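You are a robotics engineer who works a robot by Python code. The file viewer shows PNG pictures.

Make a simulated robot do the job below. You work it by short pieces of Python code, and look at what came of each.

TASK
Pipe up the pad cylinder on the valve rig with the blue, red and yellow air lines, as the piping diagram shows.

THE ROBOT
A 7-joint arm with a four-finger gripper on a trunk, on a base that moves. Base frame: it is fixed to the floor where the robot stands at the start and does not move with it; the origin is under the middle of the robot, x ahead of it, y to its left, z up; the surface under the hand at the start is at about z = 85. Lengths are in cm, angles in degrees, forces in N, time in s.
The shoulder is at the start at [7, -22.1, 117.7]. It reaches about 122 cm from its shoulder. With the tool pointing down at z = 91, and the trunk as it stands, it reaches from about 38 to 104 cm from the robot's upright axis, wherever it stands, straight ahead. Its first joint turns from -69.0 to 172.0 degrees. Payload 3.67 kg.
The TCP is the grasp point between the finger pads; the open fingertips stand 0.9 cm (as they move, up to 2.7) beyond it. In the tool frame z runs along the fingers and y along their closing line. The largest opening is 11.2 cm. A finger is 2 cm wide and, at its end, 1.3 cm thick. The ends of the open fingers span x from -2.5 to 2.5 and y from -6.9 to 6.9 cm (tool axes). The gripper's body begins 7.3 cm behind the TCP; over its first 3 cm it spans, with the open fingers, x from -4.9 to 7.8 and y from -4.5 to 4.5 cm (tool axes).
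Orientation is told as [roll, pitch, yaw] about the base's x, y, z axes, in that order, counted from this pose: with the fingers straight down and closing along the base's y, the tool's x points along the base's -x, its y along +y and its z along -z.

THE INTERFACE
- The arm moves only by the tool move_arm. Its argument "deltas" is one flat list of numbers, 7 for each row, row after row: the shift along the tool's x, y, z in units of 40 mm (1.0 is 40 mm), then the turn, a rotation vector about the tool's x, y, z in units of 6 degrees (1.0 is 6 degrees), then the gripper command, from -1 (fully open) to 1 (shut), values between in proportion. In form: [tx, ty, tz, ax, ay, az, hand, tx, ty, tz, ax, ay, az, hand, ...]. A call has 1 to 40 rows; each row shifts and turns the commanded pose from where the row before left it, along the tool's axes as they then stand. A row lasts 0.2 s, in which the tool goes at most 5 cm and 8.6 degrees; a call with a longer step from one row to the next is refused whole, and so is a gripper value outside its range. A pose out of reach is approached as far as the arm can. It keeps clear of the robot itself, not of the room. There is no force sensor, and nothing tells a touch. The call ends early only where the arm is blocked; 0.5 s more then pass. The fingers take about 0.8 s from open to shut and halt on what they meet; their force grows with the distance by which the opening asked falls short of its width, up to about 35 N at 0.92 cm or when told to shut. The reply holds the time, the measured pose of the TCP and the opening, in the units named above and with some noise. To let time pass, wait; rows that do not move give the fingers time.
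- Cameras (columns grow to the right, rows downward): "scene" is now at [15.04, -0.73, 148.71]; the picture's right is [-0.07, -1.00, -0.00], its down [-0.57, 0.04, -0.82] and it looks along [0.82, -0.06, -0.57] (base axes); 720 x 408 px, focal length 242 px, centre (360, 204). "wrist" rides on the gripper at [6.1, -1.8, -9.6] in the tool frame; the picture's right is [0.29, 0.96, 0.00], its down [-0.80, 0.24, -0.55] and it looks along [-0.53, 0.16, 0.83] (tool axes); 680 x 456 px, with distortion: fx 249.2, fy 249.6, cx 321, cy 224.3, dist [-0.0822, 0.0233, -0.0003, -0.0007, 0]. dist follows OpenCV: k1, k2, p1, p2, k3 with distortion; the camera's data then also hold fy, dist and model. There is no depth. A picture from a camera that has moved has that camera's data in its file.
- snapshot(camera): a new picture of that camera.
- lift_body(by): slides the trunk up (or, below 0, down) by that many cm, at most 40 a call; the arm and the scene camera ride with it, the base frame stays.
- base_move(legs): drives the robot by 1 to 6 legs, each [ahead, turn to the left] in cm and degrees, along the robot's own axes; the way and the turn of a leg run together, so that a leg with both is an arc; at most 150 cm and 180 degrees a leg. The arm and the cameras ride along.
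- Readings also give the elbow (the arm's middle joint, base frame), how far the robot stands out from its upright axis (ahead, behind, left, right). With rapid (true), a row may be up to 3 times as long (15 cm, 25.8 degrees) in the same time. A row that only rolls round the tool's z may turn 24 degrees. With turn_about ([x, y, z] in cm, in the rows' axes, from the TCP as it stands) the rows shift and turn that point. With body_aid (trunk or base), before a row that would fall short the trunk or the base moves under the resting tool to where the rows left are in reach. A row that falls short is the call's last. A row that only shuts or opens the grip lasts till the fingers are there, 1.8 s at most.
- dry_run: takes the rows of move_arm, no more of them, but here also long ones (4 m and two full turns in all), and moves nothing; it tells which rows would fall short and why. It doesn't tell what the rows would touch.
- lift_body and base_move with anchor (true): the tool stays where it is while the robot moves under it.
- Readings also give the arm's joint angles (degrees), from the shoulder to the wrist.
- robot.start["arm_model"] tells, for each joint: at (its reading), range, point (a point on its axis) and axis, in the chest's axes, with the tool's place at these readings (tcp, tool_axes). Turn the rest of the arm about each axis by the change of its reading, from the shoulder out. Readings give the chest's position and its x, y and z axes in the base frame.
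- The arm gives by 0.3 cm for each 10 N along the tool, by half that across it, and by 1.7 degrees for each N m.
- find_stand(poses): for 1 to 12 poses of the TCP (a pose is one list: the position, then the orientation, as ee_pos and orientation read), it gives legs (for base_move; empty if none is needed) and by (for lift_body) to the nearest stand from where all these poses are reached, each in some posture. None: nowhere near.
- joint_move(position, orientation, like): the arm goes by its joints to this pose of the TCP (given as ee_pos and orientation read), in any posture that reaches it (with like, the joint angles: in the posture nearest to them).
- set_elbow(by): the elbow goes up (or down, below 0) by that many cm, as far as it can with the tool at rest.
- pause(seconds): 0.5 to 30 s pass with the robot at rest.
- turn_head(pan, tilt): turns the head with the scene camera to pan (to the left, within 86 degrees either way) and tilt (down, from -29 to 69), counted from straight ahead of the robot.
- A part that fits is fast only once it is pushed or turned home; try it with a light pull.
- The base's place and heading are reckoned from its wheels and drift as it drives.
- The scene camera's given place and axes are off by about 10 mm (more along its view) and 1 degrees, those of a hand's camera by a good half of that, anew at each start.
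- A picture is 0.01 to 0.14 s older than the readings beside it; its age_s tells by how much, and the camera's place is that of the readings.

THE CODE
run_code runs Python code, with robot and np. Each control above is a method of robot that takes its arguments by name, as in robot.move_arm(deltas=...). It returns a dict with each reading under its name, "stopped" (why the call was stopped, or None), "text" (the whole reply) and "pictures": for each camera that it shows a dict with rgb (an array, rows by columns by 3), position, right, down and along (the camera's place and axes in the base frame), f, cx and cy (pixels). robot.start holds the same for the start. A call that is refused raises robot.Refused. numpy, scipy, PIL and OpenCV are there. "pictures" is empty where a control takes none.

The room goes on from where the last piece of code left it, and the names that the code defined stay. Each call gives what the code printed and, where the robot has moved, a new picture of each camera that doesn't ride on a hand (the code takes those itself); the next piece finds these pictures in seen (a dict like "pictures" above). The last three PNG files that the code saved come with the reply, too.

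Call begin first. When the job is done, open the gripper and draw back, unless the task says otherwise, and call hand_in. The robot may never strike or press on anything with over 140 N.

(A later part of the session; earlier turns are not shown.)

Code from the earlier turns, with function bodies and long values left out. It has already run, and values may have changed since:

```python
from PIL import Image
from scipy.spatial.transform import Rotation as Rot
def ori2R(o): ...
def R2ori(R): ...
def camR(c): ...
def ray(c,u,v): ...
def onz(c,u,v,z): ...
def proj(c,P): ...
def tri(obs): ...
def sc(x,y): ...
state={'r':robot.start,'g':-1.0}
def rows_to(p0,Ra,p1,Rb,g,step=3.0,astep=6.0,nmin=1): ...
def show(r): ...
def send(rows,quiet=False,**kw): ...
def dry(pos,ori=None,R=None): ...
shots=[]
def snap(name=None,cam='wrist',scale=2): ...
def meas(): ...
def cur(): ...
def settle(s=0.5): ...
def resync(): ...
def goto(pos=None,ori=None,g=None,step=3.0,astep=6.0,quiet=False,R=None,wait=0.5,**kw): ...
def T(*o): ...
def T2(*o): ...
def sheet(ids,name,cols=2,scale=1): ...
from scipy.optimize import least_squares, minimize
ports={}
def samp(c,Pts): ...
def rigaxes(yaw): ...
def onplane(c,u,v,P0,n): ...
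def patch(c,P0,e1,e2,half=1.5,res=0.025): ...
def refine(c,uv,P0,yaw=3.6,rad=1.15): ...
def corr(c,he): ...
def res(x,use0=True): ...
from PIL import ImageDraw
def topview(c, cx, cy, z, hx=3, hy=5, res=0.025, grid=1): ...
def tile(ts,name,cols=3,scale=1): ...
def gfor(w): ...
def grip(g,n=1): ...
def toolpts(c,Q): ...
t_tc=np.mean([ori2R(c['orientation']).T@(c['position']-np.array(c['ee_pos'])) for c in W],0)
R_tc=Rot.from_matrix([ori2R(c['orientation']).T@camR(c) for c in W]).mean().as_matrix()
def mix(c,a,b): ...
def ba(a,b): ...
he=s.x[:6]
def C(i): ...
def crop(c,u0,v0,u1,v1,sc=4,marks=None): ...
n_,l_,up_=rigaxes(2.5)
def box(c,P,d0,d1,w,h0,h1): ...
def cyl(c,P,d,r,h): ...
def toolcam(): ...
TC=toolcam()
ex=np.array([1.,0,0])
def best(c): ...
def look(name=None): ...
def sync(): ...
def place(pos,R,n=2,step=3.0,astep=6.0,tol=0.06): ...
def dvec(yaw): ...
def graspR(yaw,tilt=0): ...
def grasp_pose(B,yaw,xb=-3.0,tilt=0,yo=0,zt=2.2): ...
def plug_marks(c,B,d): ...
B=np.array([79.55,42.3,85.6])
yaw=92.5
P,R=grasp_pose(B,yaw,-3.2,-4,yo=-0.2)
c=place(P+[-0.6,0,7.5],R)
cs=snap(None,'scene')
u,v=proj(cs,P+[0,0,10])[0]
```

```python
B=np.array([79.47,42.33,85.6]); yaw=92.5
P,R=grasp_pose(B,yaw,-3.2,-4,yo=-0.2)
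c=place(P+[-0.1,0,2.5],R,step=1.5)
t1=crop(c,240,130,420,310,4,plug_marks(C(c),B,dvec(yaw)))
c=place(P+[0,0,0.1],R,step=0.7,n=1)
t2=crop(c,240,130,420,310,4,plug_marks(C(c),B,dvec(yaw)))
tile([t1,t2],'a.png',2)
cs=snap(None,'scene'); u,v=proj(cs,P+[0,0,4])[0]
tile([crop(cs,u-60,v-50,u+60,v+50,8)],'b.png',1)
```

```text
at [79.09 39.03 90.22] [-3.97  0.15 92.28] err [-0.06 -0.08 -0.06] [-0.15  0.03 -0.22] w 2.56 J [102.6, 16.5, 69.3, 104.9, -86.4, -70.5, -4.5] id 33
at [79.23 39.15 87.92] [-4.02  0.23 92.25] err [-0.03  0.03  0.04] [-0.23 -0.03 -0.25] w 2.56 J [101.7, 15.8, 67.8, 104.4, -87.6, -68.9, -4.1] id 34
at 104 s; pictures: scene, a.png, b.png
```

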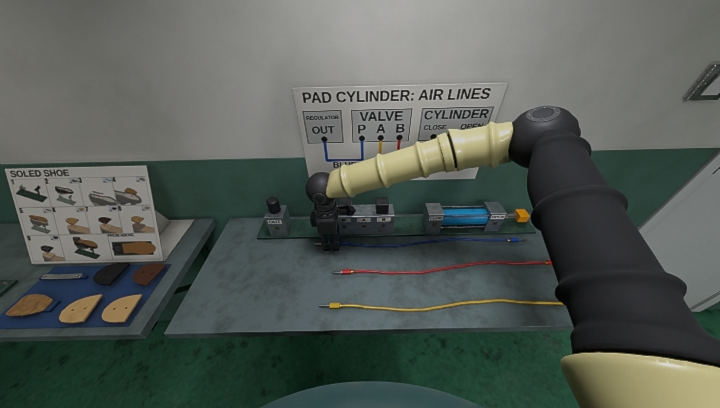

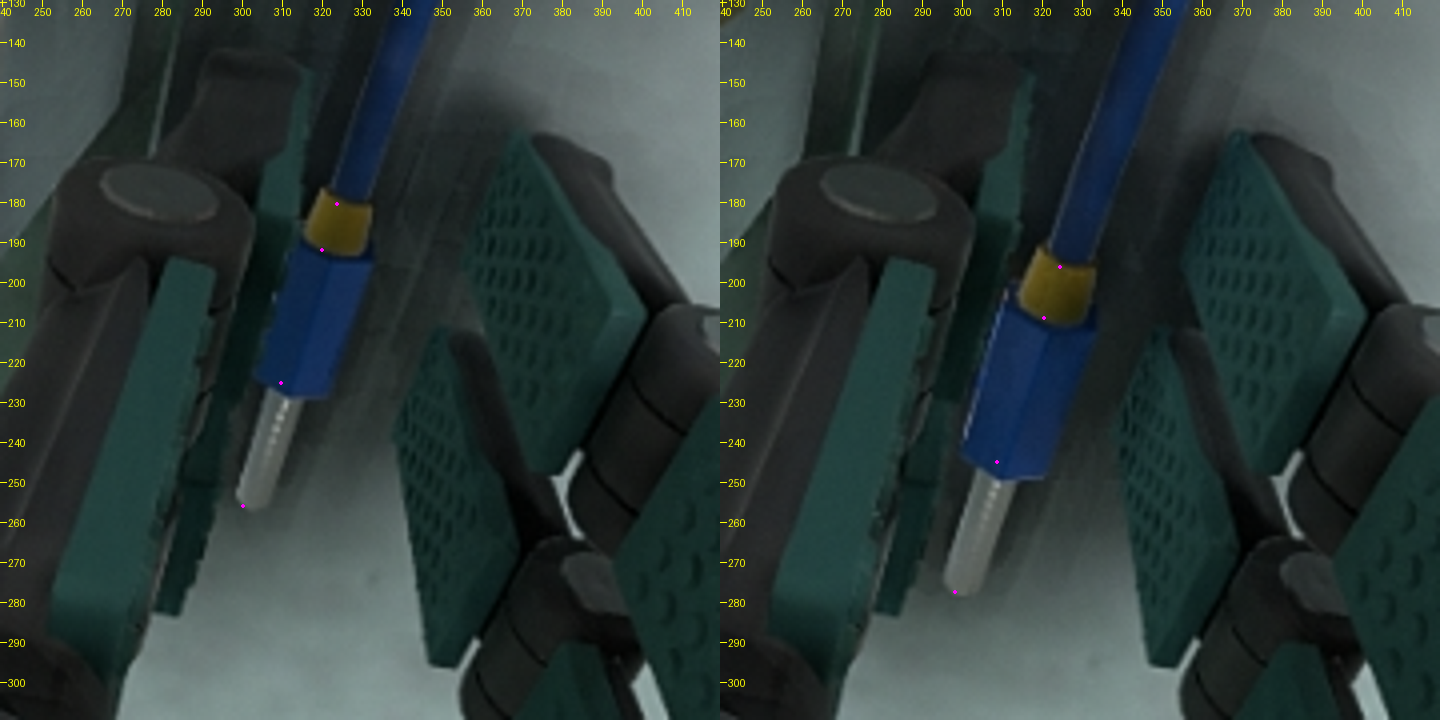

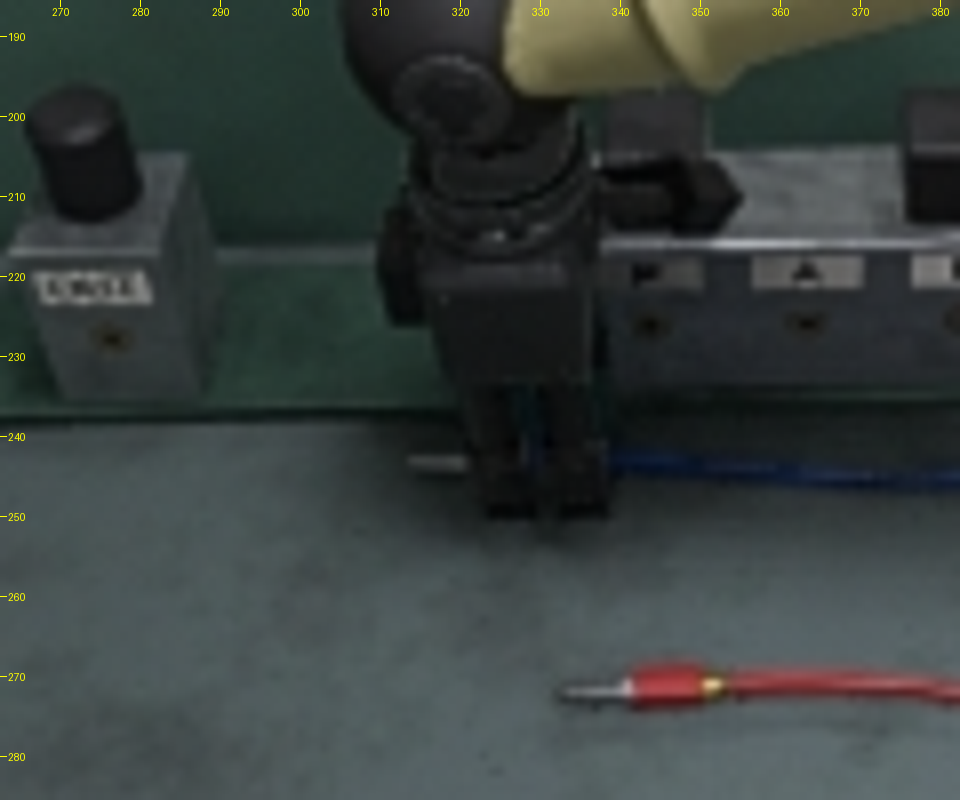

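```python
c=place(P+[0.08,0,-0.05],R,step=0.5,n=1)
t1=crop(c,260,160,380,310,4,plug_marks(C(c),B,dvec(yaw)))
grip(gfor(1.2)); grip(1.0)
c=snap(); t2=crop(c,260,160,380,310,4,plug_marks(C(c),B,dvec(yaw))); print(best(c)[0])
goto(cur()[0]+[-1,0,3],step=0.7)
c=snap('b.png'); t3=crop(c,260,160,380,310,4,proj(TC,[[x,0,2.15] for x in (0.2,-.6,-3.2,-6.05)]))
tile([t1,t2,t3],'a.png',3)
```

```text
at [79.32 39.16 87.9 ] [-4.04  0.18 92.66] err [-0.02  0.04  0.17] [-0.17 -0.05  0.16] w 2.56 J [101.4, 16.0, 68.3, 104.5, -87.8, -69.3, -4.6] id 36
grip 0.7857142857142857 -> 1.51
grip 1.0 -> 1.51
[79.26 39.22 87.92]
t 109.3 pos [78.47, 39.22, 90.76] ori [-3.9, -0.2, 92.7] w 1.51 J [103.5, 16.6, 69.4, 106.1, -85.8, -70.2, -4.2] stop None
   err [ 0.15  0.06 -0.14] [0.37 0.16 0.04]
at 109 s; pictures: scene, b.png, a.png
```

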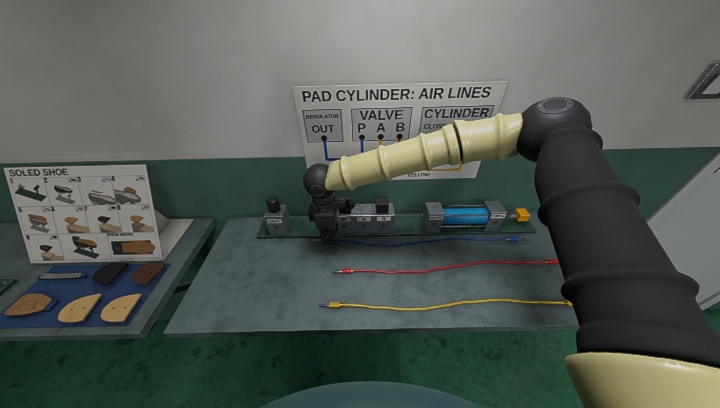

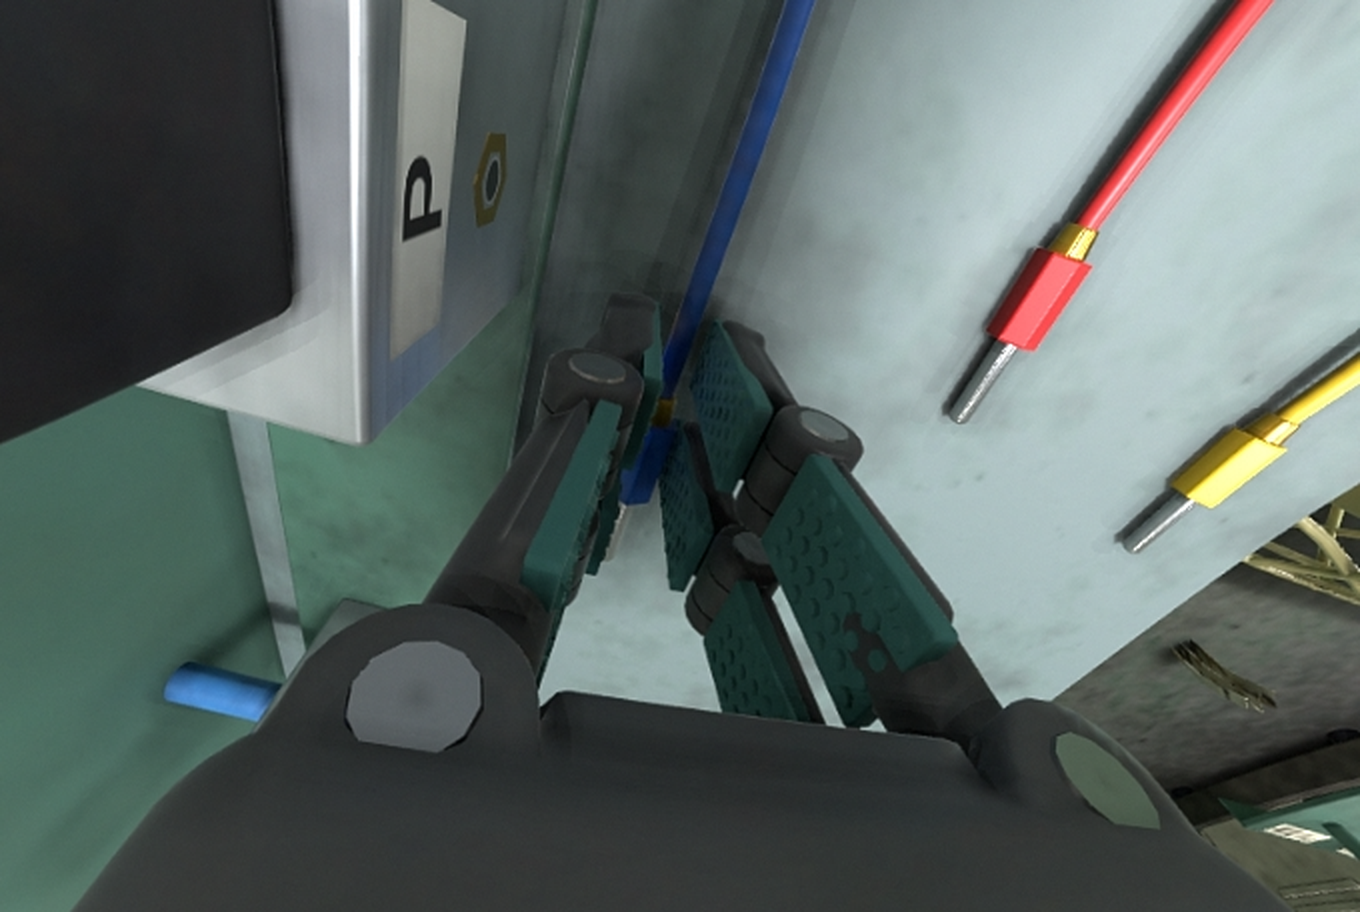

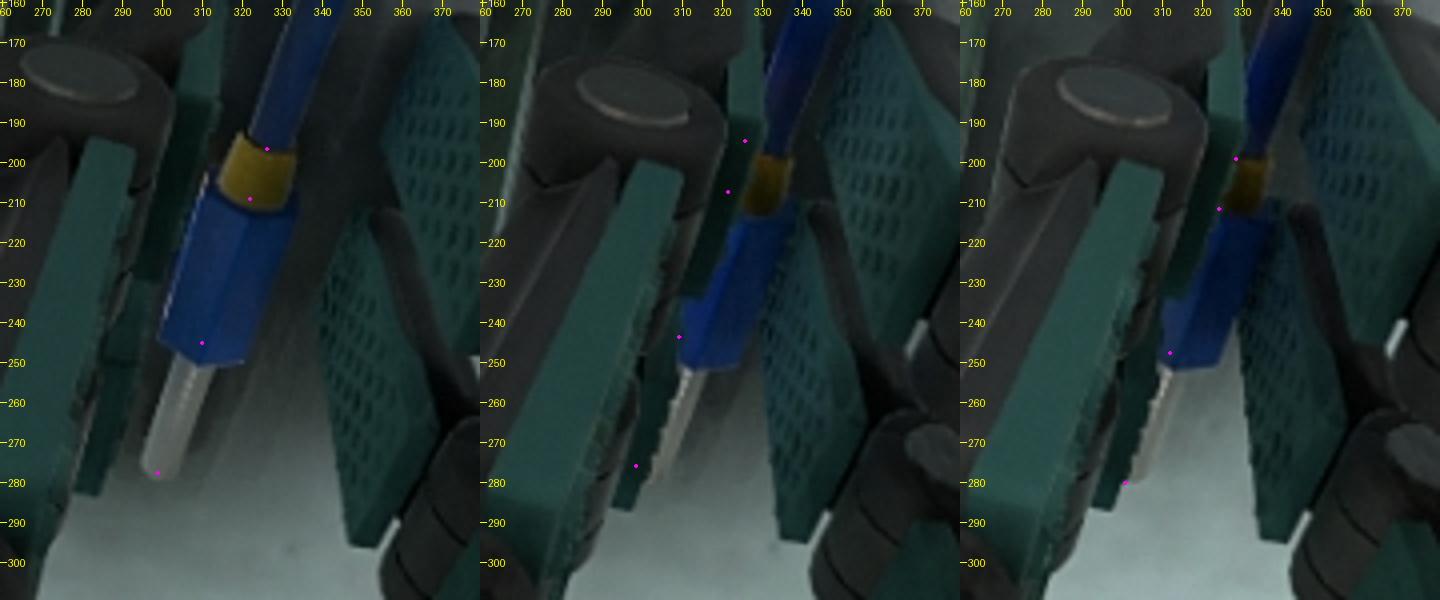

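```python
RI=ori2R([0,0,2.5])
goto([76,47,93],R=graspR(88),step=2,wait=0,quiet=True)
goto([73,54,93],R=graspR(45),step=2,astep=5,wait=0,quiet=True)
def insert_pose(name,tipT,gap,R=None,dl=0,dz=0):
    R=RI if R is None else R
    return ports[name]-n_*gap+l_*dl+up_*dz-R@np.array(tipT)
tipT=np.array([-6.08,0.1,2.28])
c=place(insert_pose('OUT',tipT,3.0,dl=-0.8),RI,step=2,astep=5)
Image.fromarray(c['rgb']).resize((1360,912),Image.LANCZOS).save('b.png')
tile([crop(c,260,200,360,340,8,np.vstack([proj(TC,[tipT]),proj(C(c),[ports['OUT']])]))],'a.png',1)
```

```text
at [73.29 56.46 92.11] [-0.17  0.07  2.4 ] err [-0.01  0.17 -0.07] [-0.17  0.06 -0.1 ] w 1.48 J [106.9, -3.0, 68.6, 93.1, -73.0, -67.9, 88.7] id 40
at 117 s; pictures: scene, b.png, a.png
```

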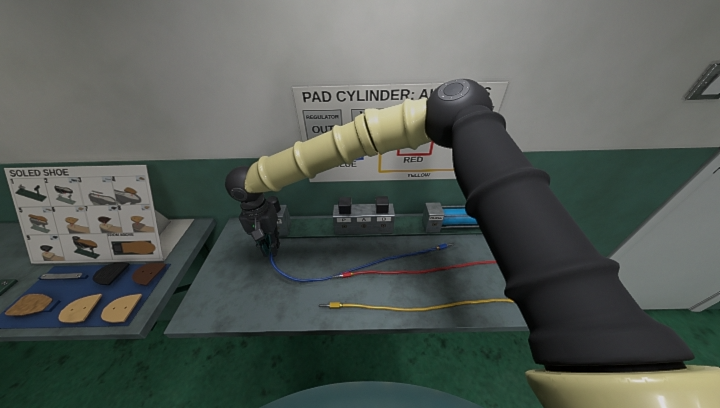

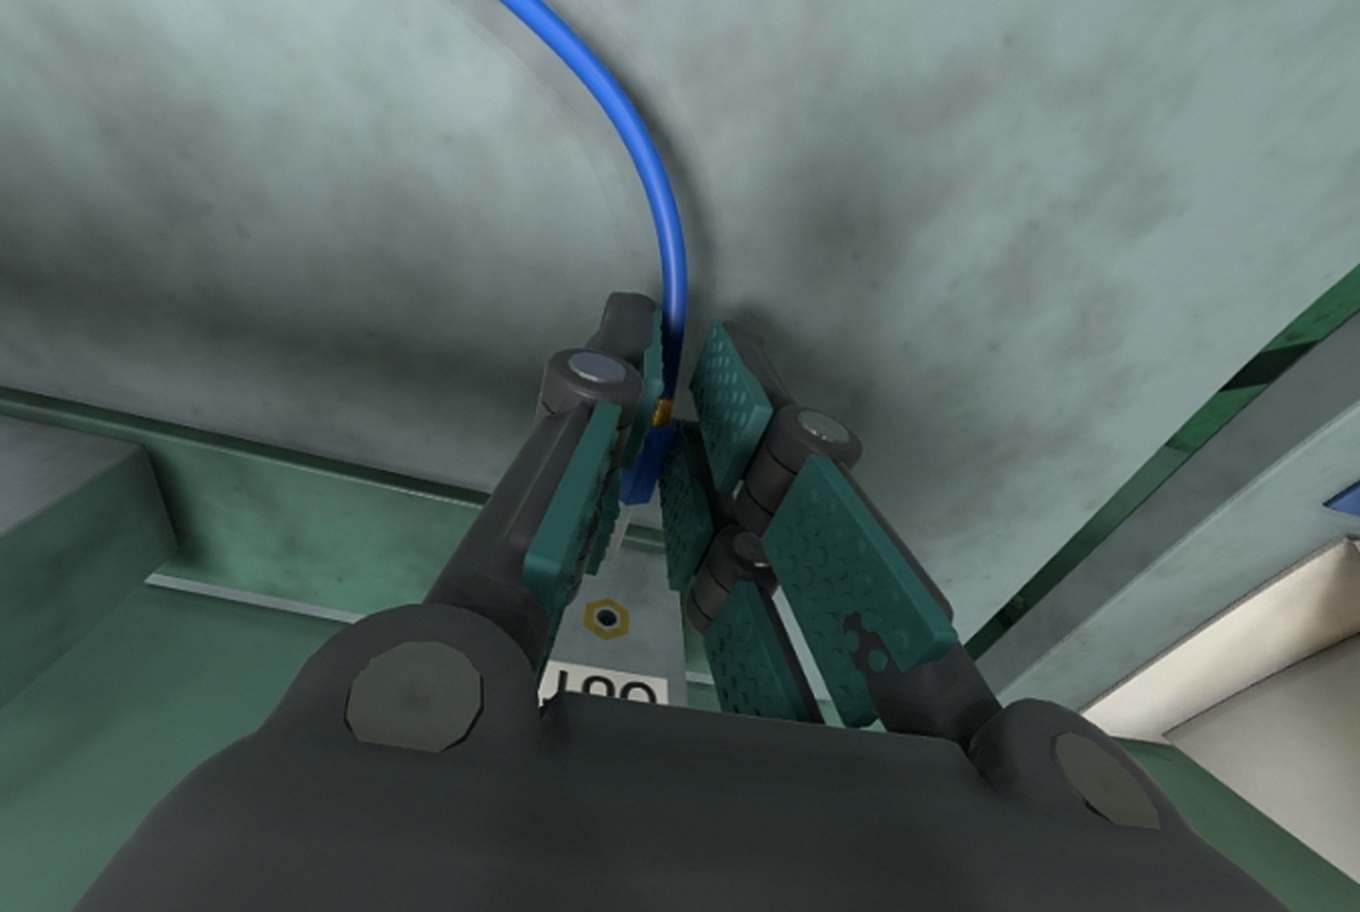

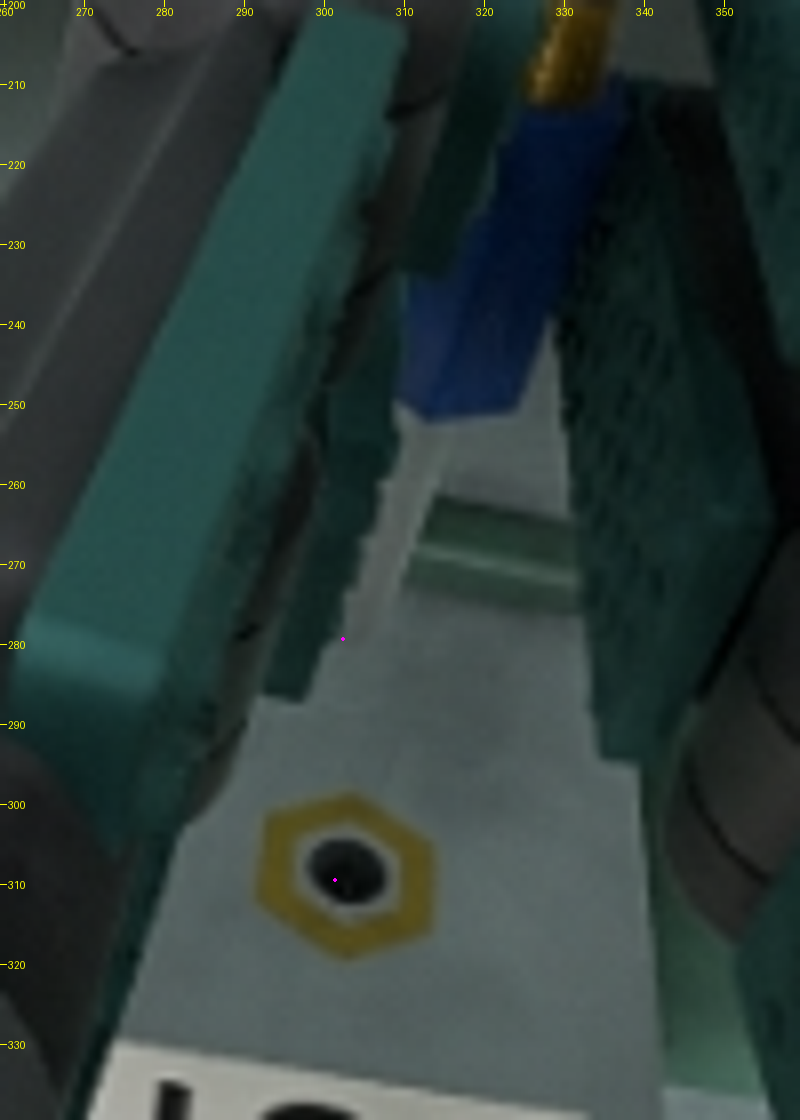

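```python
def toolview(c,z=2.28,x0=-7.5,x1=1.5,y0=-1.5,y1=1.5,res=0.008,gain=1.6):
    t=dict(TC); t['rgb']=c['rgb']
    gx=np.arange(x0,x1,res); gy=np.arange(y1,y0,-res); X,Y=np.meshgrid(gx,gy)
    im=Image.fromarray((samp(t,np.stack([X,Y,np.full_like(X,z)],-1))*gain).clip(0,255).astype('uint8')); d=ImageDraw.Draw(im,'RGBA')
    for x in np.arange(np.ceil(x0*2)/2,x1,.5):
        u=(x-x0)/res; d.line([(u,0),(u,im.height)],fill=(255,255,255,50)); d.text((u,0),'%g'%x,fill=(255,255,0))
    for y in np.arange(np.ceil(y0*2)/2,y1,.5):
        v=(y1-y)/res; d.line([(0,v),(im.width,v)],fill=(255,255,255,50)); d.text((0,v),'%g'%y,fill=(255,255,0))
    return np.array(im)
tile([toolview(shots[i]) for i in (36,38,40)],'a.png',1)
print([ (s['id'],s['cam']) for s in shots[34:]])
```

```text
[(34, 'wrist'), (35, 'scene'), (36, 'wrist'), (37, 'wrist'), (38, 'wrist'), (39, 'wrist'), (40, 'wrist')]
at 117 s; pictures: a.png
```

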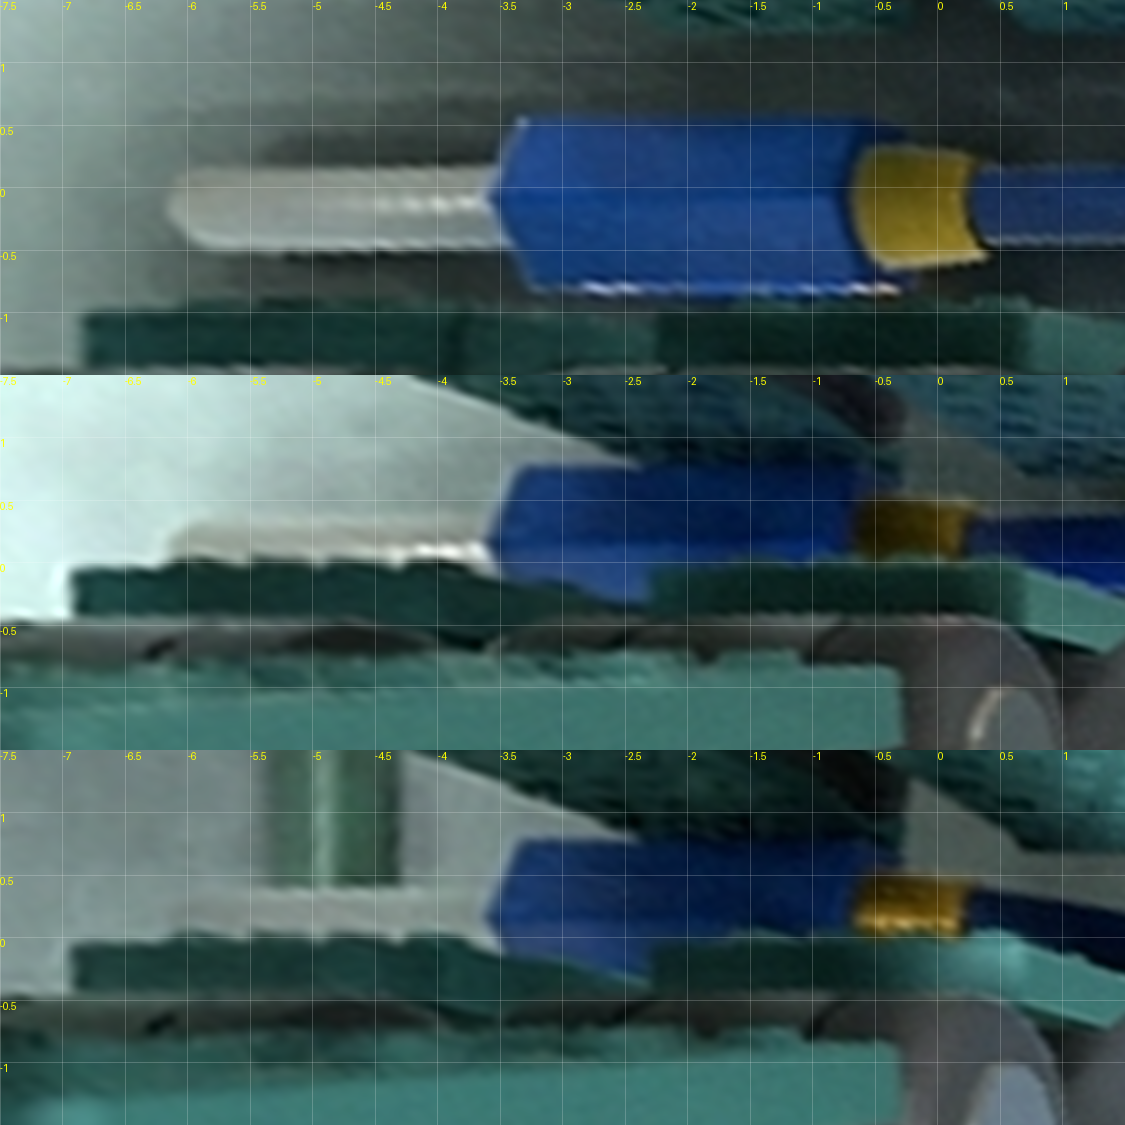

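```python
tipT=np.array([-6.07,0.07,2.2])
def port_rel(c,name,rad=0.55):
    cc=C(c); uv0=proj(cc,[ports[name]])[0]
    uv,Q=refine(cc,uv0,ports[name],2.5,rad)
    p,R=best(c); tip=p+R@tipT
    d=Q-tip; d0=ports[name]-tip
    print(name,'uv',uv,'pred',uv0,'| port-tip (ahead,left,up) image',np.array([d@n_,d@l_,d[2]]),'pose',np.array([d0@n_,d0@l_,d0[2]]),'id',c['id'])
    return uv,np.array([d@n_,d@l_,d[2]]),np.array([d0@n_,d0@l_,d0[2]])
def pv(c,name,sc=7):
    return crop(c,275,215,345,325,sc,np.vstack([proj(TC,[tipT]),proj(C(c),[ports[name]])]))
port_rel(shots[40],'OUT')
ts=[]
for gap,dl in [(2.0,-0.3),(1.2,-0.8),(1.6,0.0)]:
    c=place(insert_pose('OUT',tipT,gap,dl=dl),RI,step=1,n=1); port_rel(c,'OUT'); ts.append(pv(c,'OUT'))
tile(ts,'a.png',3)
```

```text
OUT uv [302.99 308.48] pred [301.47 309.61] | port-tip (ahead,left,up) image [ 3.02  0.79 -0.13] pose [ 3.02  0.68 -0.  ] id 40
at [74.49 56.91 92.24] [ 0.27 -0.43  2.44] err [0.2  0.04 0.13] [ 0.29 -0.42 -0.06] w 1.48 J [106.4, -3.2, 68.8, 91.8, -73.5, -68.0, 87.7] id 41
OUT uv [301.41 296.55] pred [299.89 295.69] | port-tip (ahead,left,up) image [ 1.78  0.38 -0.13] pose [ 1.78  0.26 -0.18] id 41
at [74.99 56.35 92.05] [-0.22  0.17  2.51] err [-0.12 -0.05 -0.05] [-0.23  0.16  0.01] w 1.48 J [106.2, -2.9, 68.5, 91.1, -72.9, -68.5, 86.6] id 42
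OUT uv [310.71 295.05] pred [309.36 296.18] | port-tip (ahead,left,up) image [ 1.33  0.95 -0.05] pose [1.33 0.85 0.07] id 42
at [74.7  57.15 92.2 ] [0.14 0.1  2.54] err [ 0.02 -0.04  0.1 ] [0.14 0.11 0.04] w 1.48 J [106.3, -3.6, 68.6, 90.7, -72.7, -68.1, 86.9] id 43
OUT uv [297.88 295.33] pred [297.16 294.51] | port-tip (ahead,left,up) image [ 1.58  0.08 -0.03] pose [ 1.58  0.03 -0.09] id 43
at 121 s; pictures: scene, a.png
```

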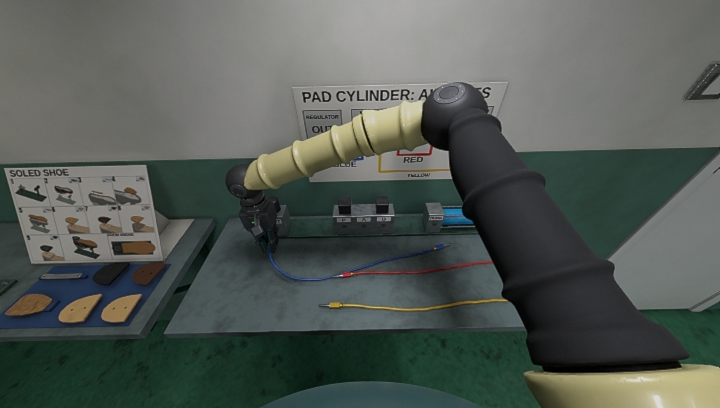

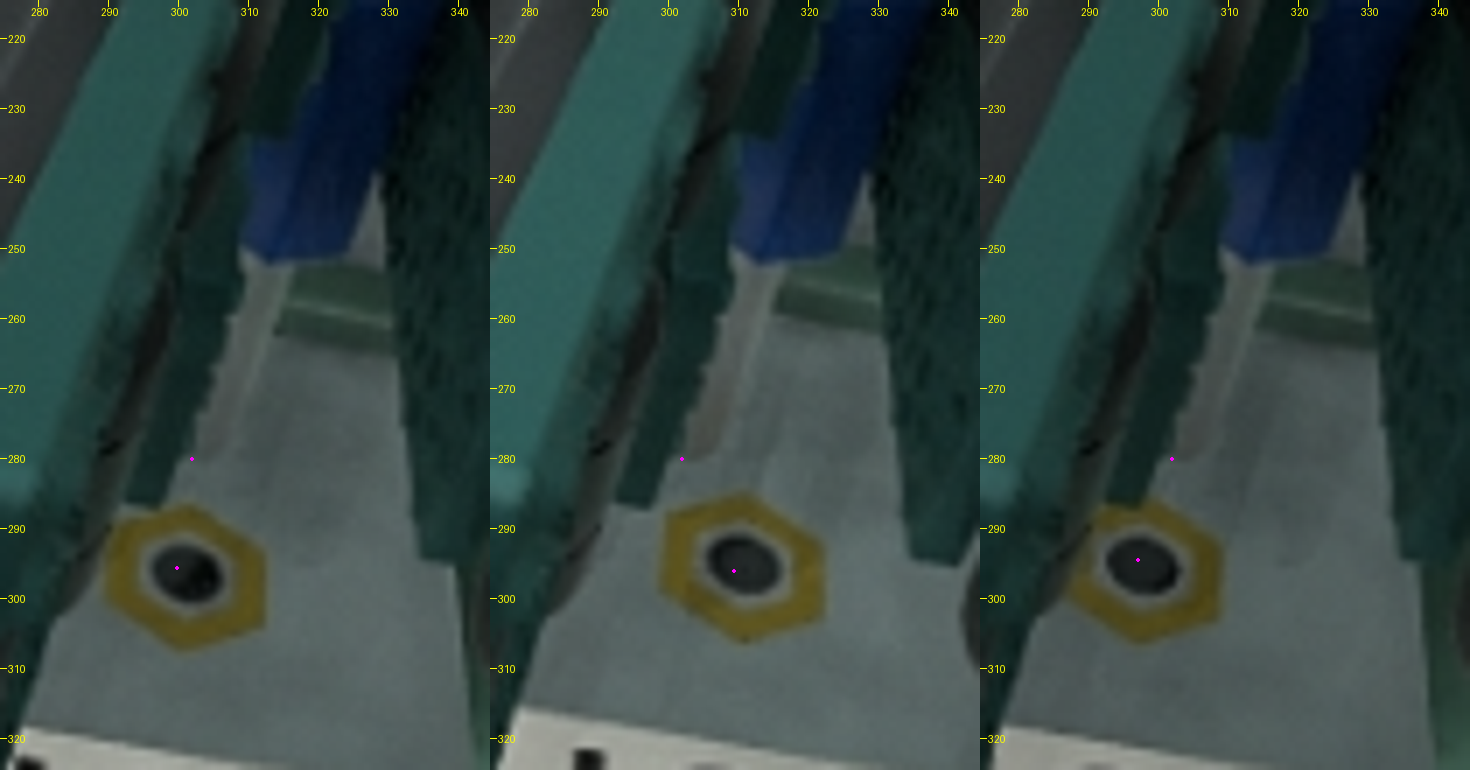

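```python
def rel(a=0,l=0,u=0,step=0.3,wait=0.5):
    goto(cur()[0]+n_*a+l_*l+up_*u,step=step,quiet=True,wait=wait)
def status(name,c=None):
    c=snap() if c is None else c
    p,R=best(c); tip=p+R@tipT; d=ports[name]-tip; e=p-cur()[0]
    print('id',c['id'],'port-tip',np.array([d@n_,d@l_,d[2]]),'meas-cmd',np.array([e@n_,e@l_,e[2]]),'rot',np.degrees(Rot.from_matrix(R@cur()[1].T).as_rotvec()),'w',state['r']['grip_width'])
    return c
ts=[]
rel(0.6,0.08,-0.04); c=status('OUT'); ts.append(pv(c,'OUT'))
rel(0.7); c=status('OUT'); ts.append(pv(c,'OUT'))
rel(0.5,step=0.15); c=status('OUT'); ts.append(pv(c,'OUT'))
tile(ts,'a.png',3)
```

```text
id 44 port-tip [1.   0.07 0.08] meas-cmd [-0.01 -0.11 -0.13] rot [ 0.01  0.   -0.06] w 1.48
id 45 port-tip [ 0.36  0.07 -0.  ] meas-cmd [-0.08 -0.12 -0.05] rot [-0.   -0.04  0.01] w 1.48
id 46 port-tip [-0.06  0.05  0.02] meas-cmd [-0.16 -0.1  -0.07] rot [ 0.02  0.   -0.07] w 1.48
at 125 s; pictures: scene, a.png
```

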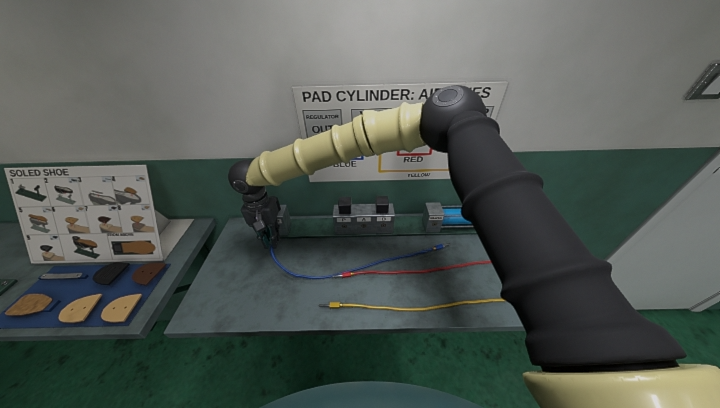

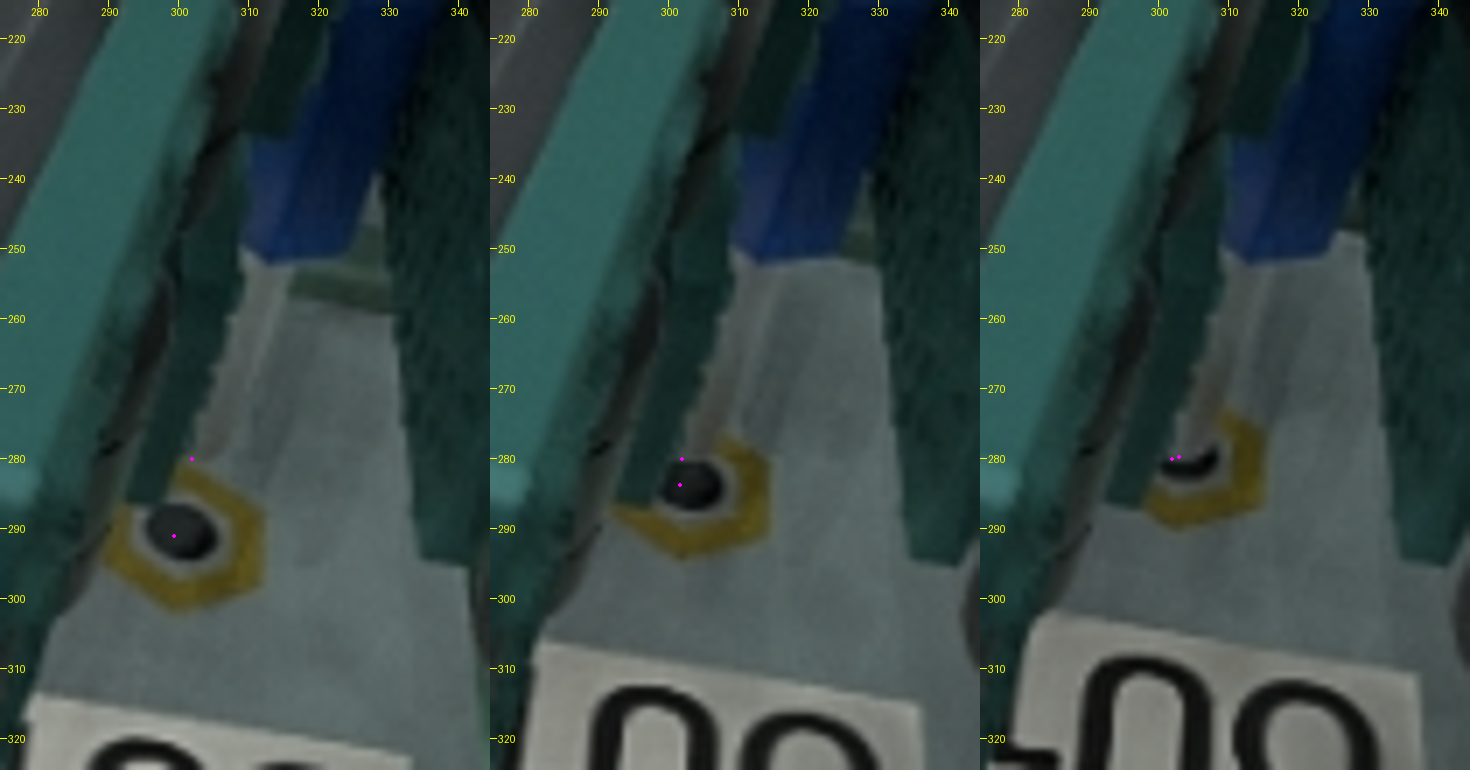

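```python
ts=[]
rel(0.0,0.1,0.0); 
for a in (0.4,0.4,0.4):
    rel(a,step=0.15); c=status('OUT'); ts.append(pv(c,'OUT'))
tile(ts,'a.png',3)
```

```text
id 47 port-tip [-0.45  0.   -0.08] meas-cmd [-0.17 -0.14 -0.  ] rot [-0.05 -0.27 -0.11] w 1.48
id 48 port-tip [-0.86 -0.02 -0.11] meas-cmd [-0.17 -0.12  0.04] rot [-0.05 -0.24 -0.08] w 1.48
id 49 port-tip [-1.08 -0.1  -0.04] meas-cmd [-0.35 -0.02 -0.03] rot [-0.03 -0.24 -0.27] w 1.48
at 130 s; pictures: scene, a.png
```

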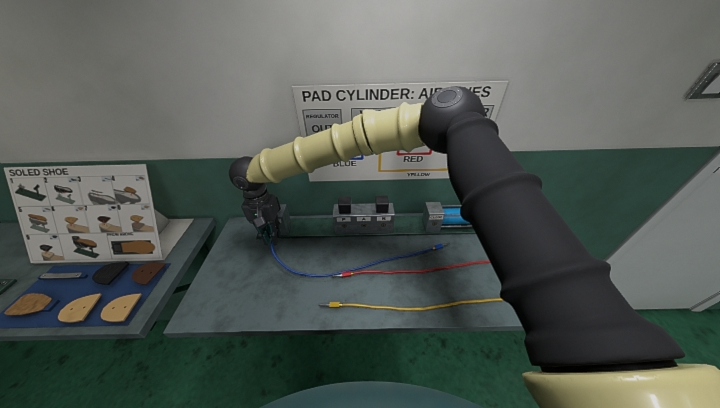

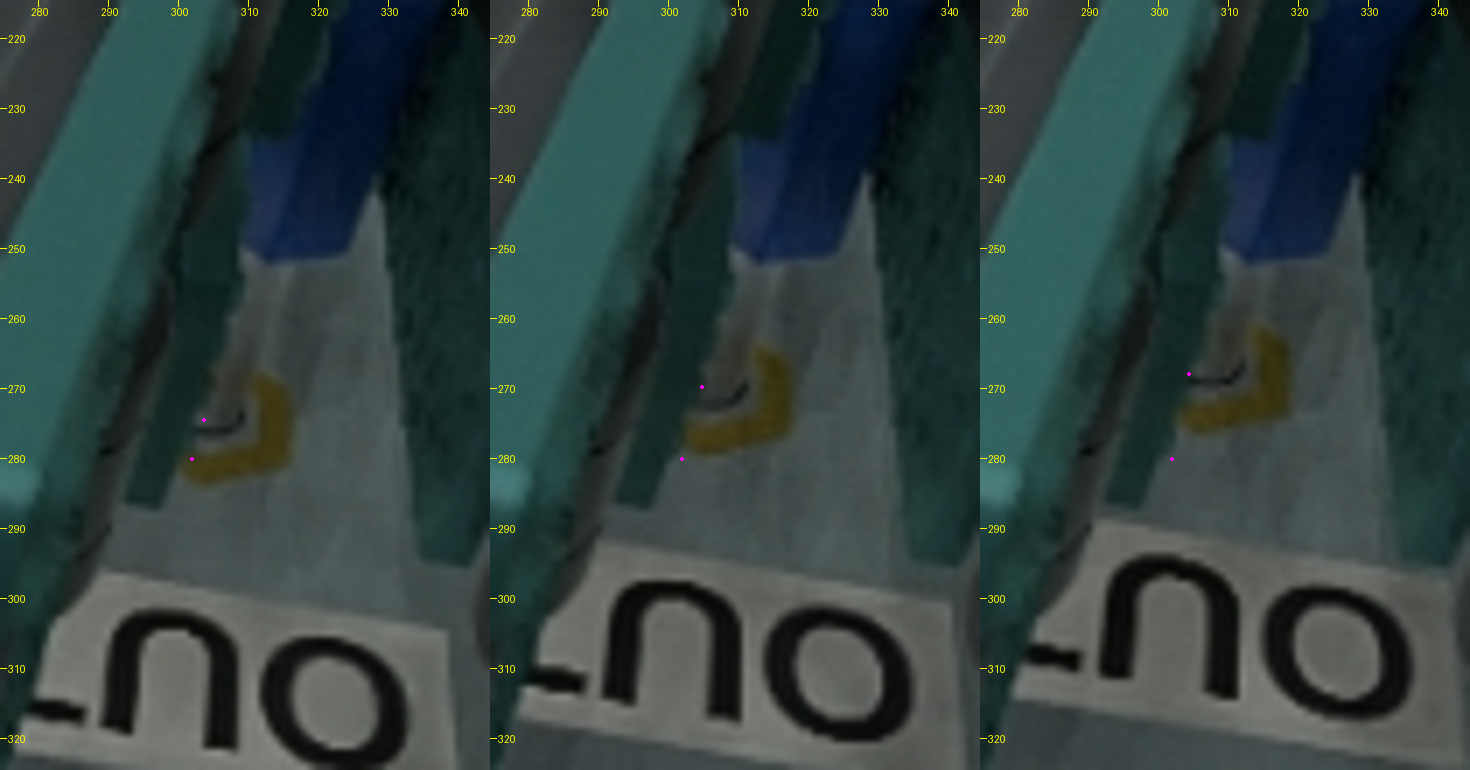

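```python
ts=[]
for a in (0.3,0.3,0.3,0.3,0.3,0.3):
    rel(a,step=0.15); c=status('OUT'); ts.append(pv(c,'OUT',6))
    if (best(c)[0]-cur()[0])@n_<-0.75: break
tile(ts,'a.png',3)
```

```text
id 50 port-tip [-1.43 -0.05 -0.13] meas-cmd [-0.29 -0.08  0.06] rot [-0.02 -0.21 -0.14] w 1.48
id 51 port-tip [-1.74 -0.08 -0.17] meas-cmd [-0.28 -0.03  0.1 ] rot [-0.1  -0.16 -0.35] w 1.48
id 52 port-tip [-1.81 -0.1  -0.09] meas-cmd [-0.51 -0.05  0.03] rot [ 0.03 -0.07 -0.09] w 1.48
id 53 port-tip [-2.15 -0.01 -0.1 ] meas-cmd [-0.47 -0.13  0.04] rot [ 0.07 -0.05 -0.08] w 1.48
id 54 port-tip [-2.49 -0.07 -0.12] meas-cmd [-0.43 -0.05  0.07] rot [-0.1   0.   -0.23] w 1.48
id 55 port-tip [-2.81 -0.08 -0.14] meas-cmd [-0.41 -0.03  0.09] rot [-0.19 -0.03 -0.35] w 1.48
at 137 s; pictures: scene, a.png
```

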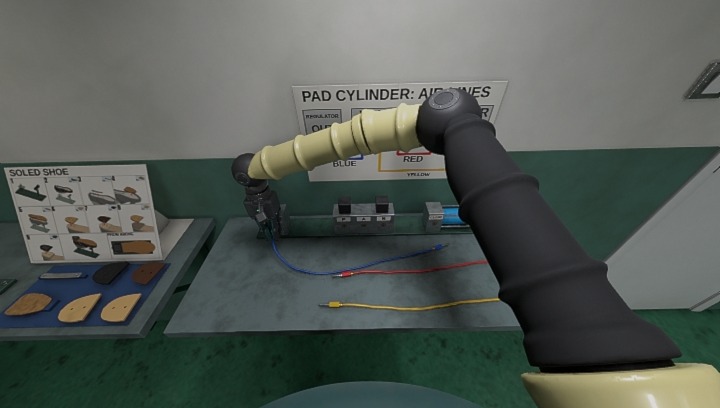

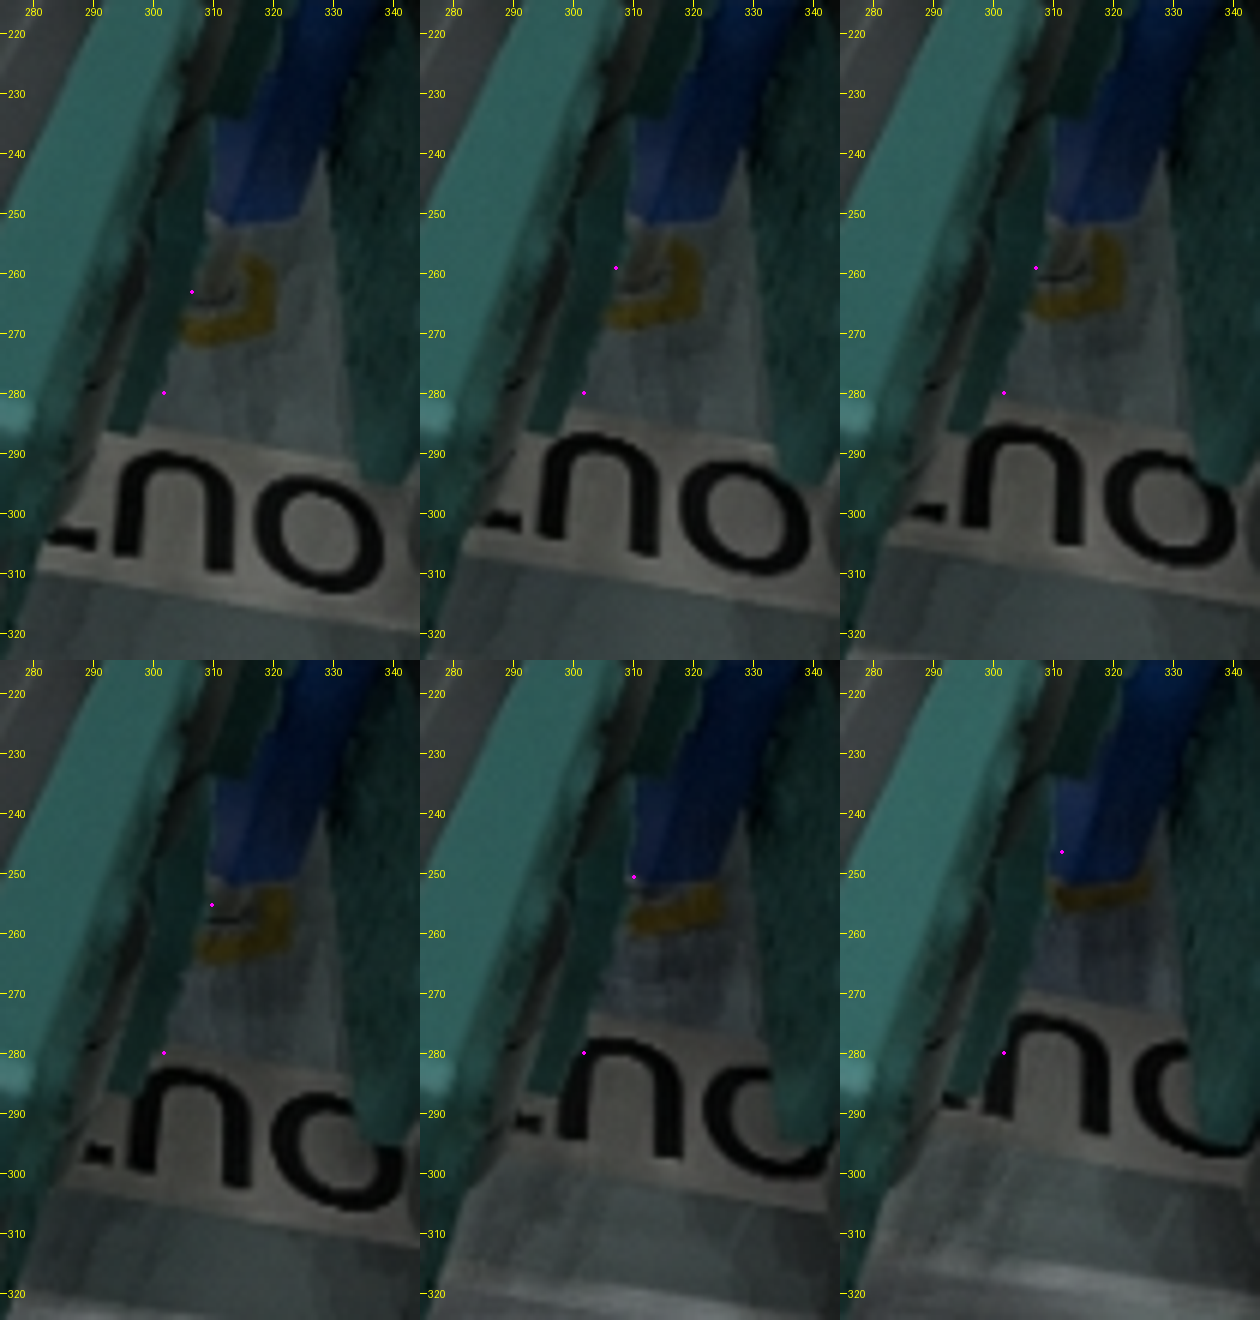

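```python
ts=[]
for a in (0.2,0.2):
    rel(a,step=0.1); c=status('OUT'); ts.append(pv(c,'OUT',6))
for a in (-0.6,-0.2,-0.15):
    rel(a,step=0.1); c=status('OUT'); ts.append(pv(c,'OUT',6))
tile(ts,'a.png',3)
```

```text
id 56 port-tip [-2.94 -0.08 -0.11] meas-cmd [-0.47 -0.03  0.08] rot [-0.25  0.23 -0.36] w 1.48
id 57 port-tip [-3.01 -0.06 -0.09] meas-cmd [-0.6  -0.09  0.07] rot [-0.15  0.27  0.01] w 1.48
id 58 port-tip [-2.97 -0.09 -0.1 ] meas-cmd [-0.06 -0.06  0.02] rot [ 0.04 -0.25 -0.02] w 1.48
id 59 port-tip [-2.96 -0.08 -0.19] meas-cmd [ 0.12 -0.08  0.08] rot [ 0.18 -0.55 -0.  ] w 1.48
id 60 port-tip [-2.9  -0.11 -0.15] meas-cmd [ 0.21 -0.05  0.02] rot [ 0.21 -0.7   0.04] w 1.48
at 145 s; pictures: scene, a.png
```

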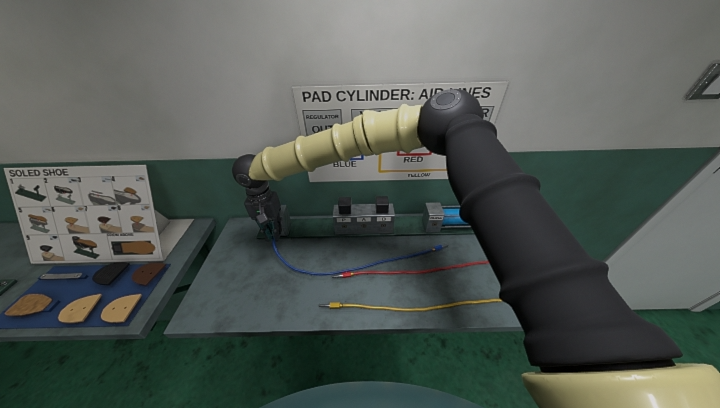

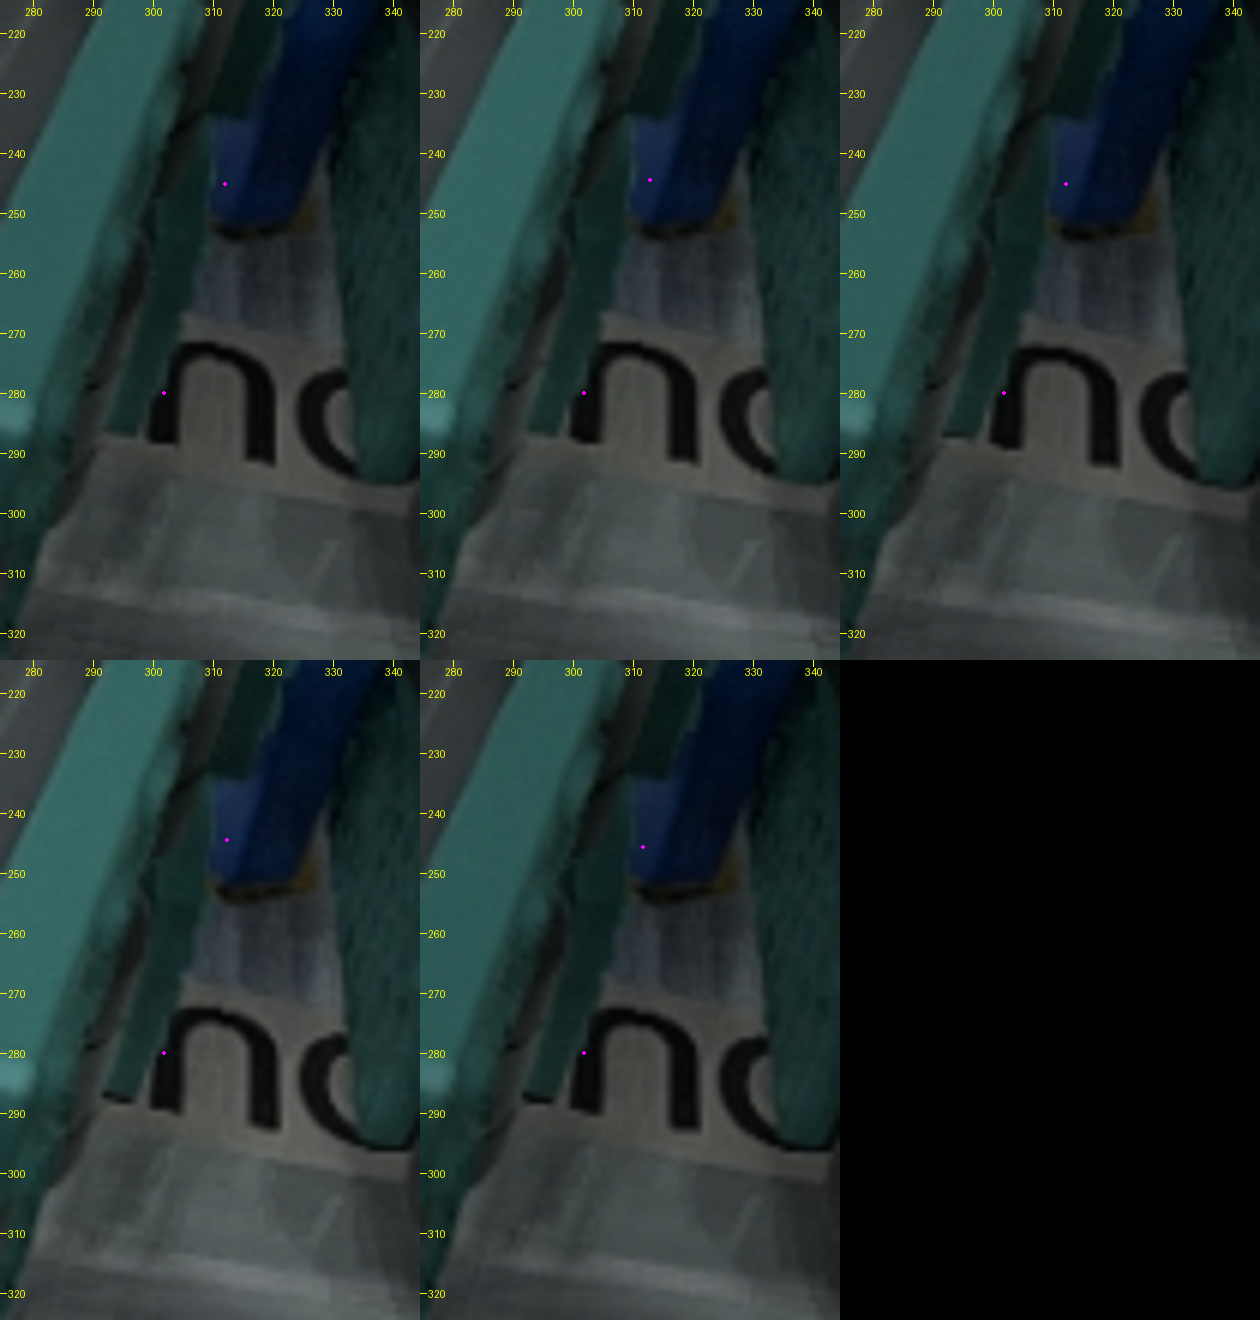

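```python
rel(0.8,step=0.15); c=status('OUT')
rel(-0.35,-0.03,0.03,step=0.15); c=status('OUT')
grip(gfor(3.5))
rel(-0.5,0,6,step=1)
c=snap(); 
goto([68,52,100],ori=[0,-10,15]); c=snap('a.png')
goto([70,14,104],ori=[0,0,0],g=-1); c=snap('b.png')
```

```text
id 61 port-tip [-2.94 -0.13 -0.21] meas-cmd [-0.53 -0.02  0.16] rot [-0.08 -0.03 -0.01] w 1.48
id 62 port-tip [-2.94 -0.1  -0.13] meas-cmd [-0.19 -0.02  0.02] rot [ 0.11 -0.24 -0.07] w 1.48
grip 0.375 -> 3.42
t 153.1 pos [67.8, 51.93, 99.86] ori [-0.1, -10.1, 14.7] w 3.42 J [116.1, 2.5, 71.5, 109.4, -80.3, -66.2, 89.5] stop None
   err [-0.2  -0.07 -0.14] [-0.07 -0.12 -0.32]
t 156.7 pos [69.79, 13.87, 103.94] ori [-0.2, 0.0, 0.1] w 11.19 J [123.6, 46.1, 62.5, 128.1, -73.0, -75.1, 75.5] stop None
   err [-0.21 -0.13 -0.06] [-0.2 -0.   0.1]
at 157 s; pictures: scene, a.png, b.png
```

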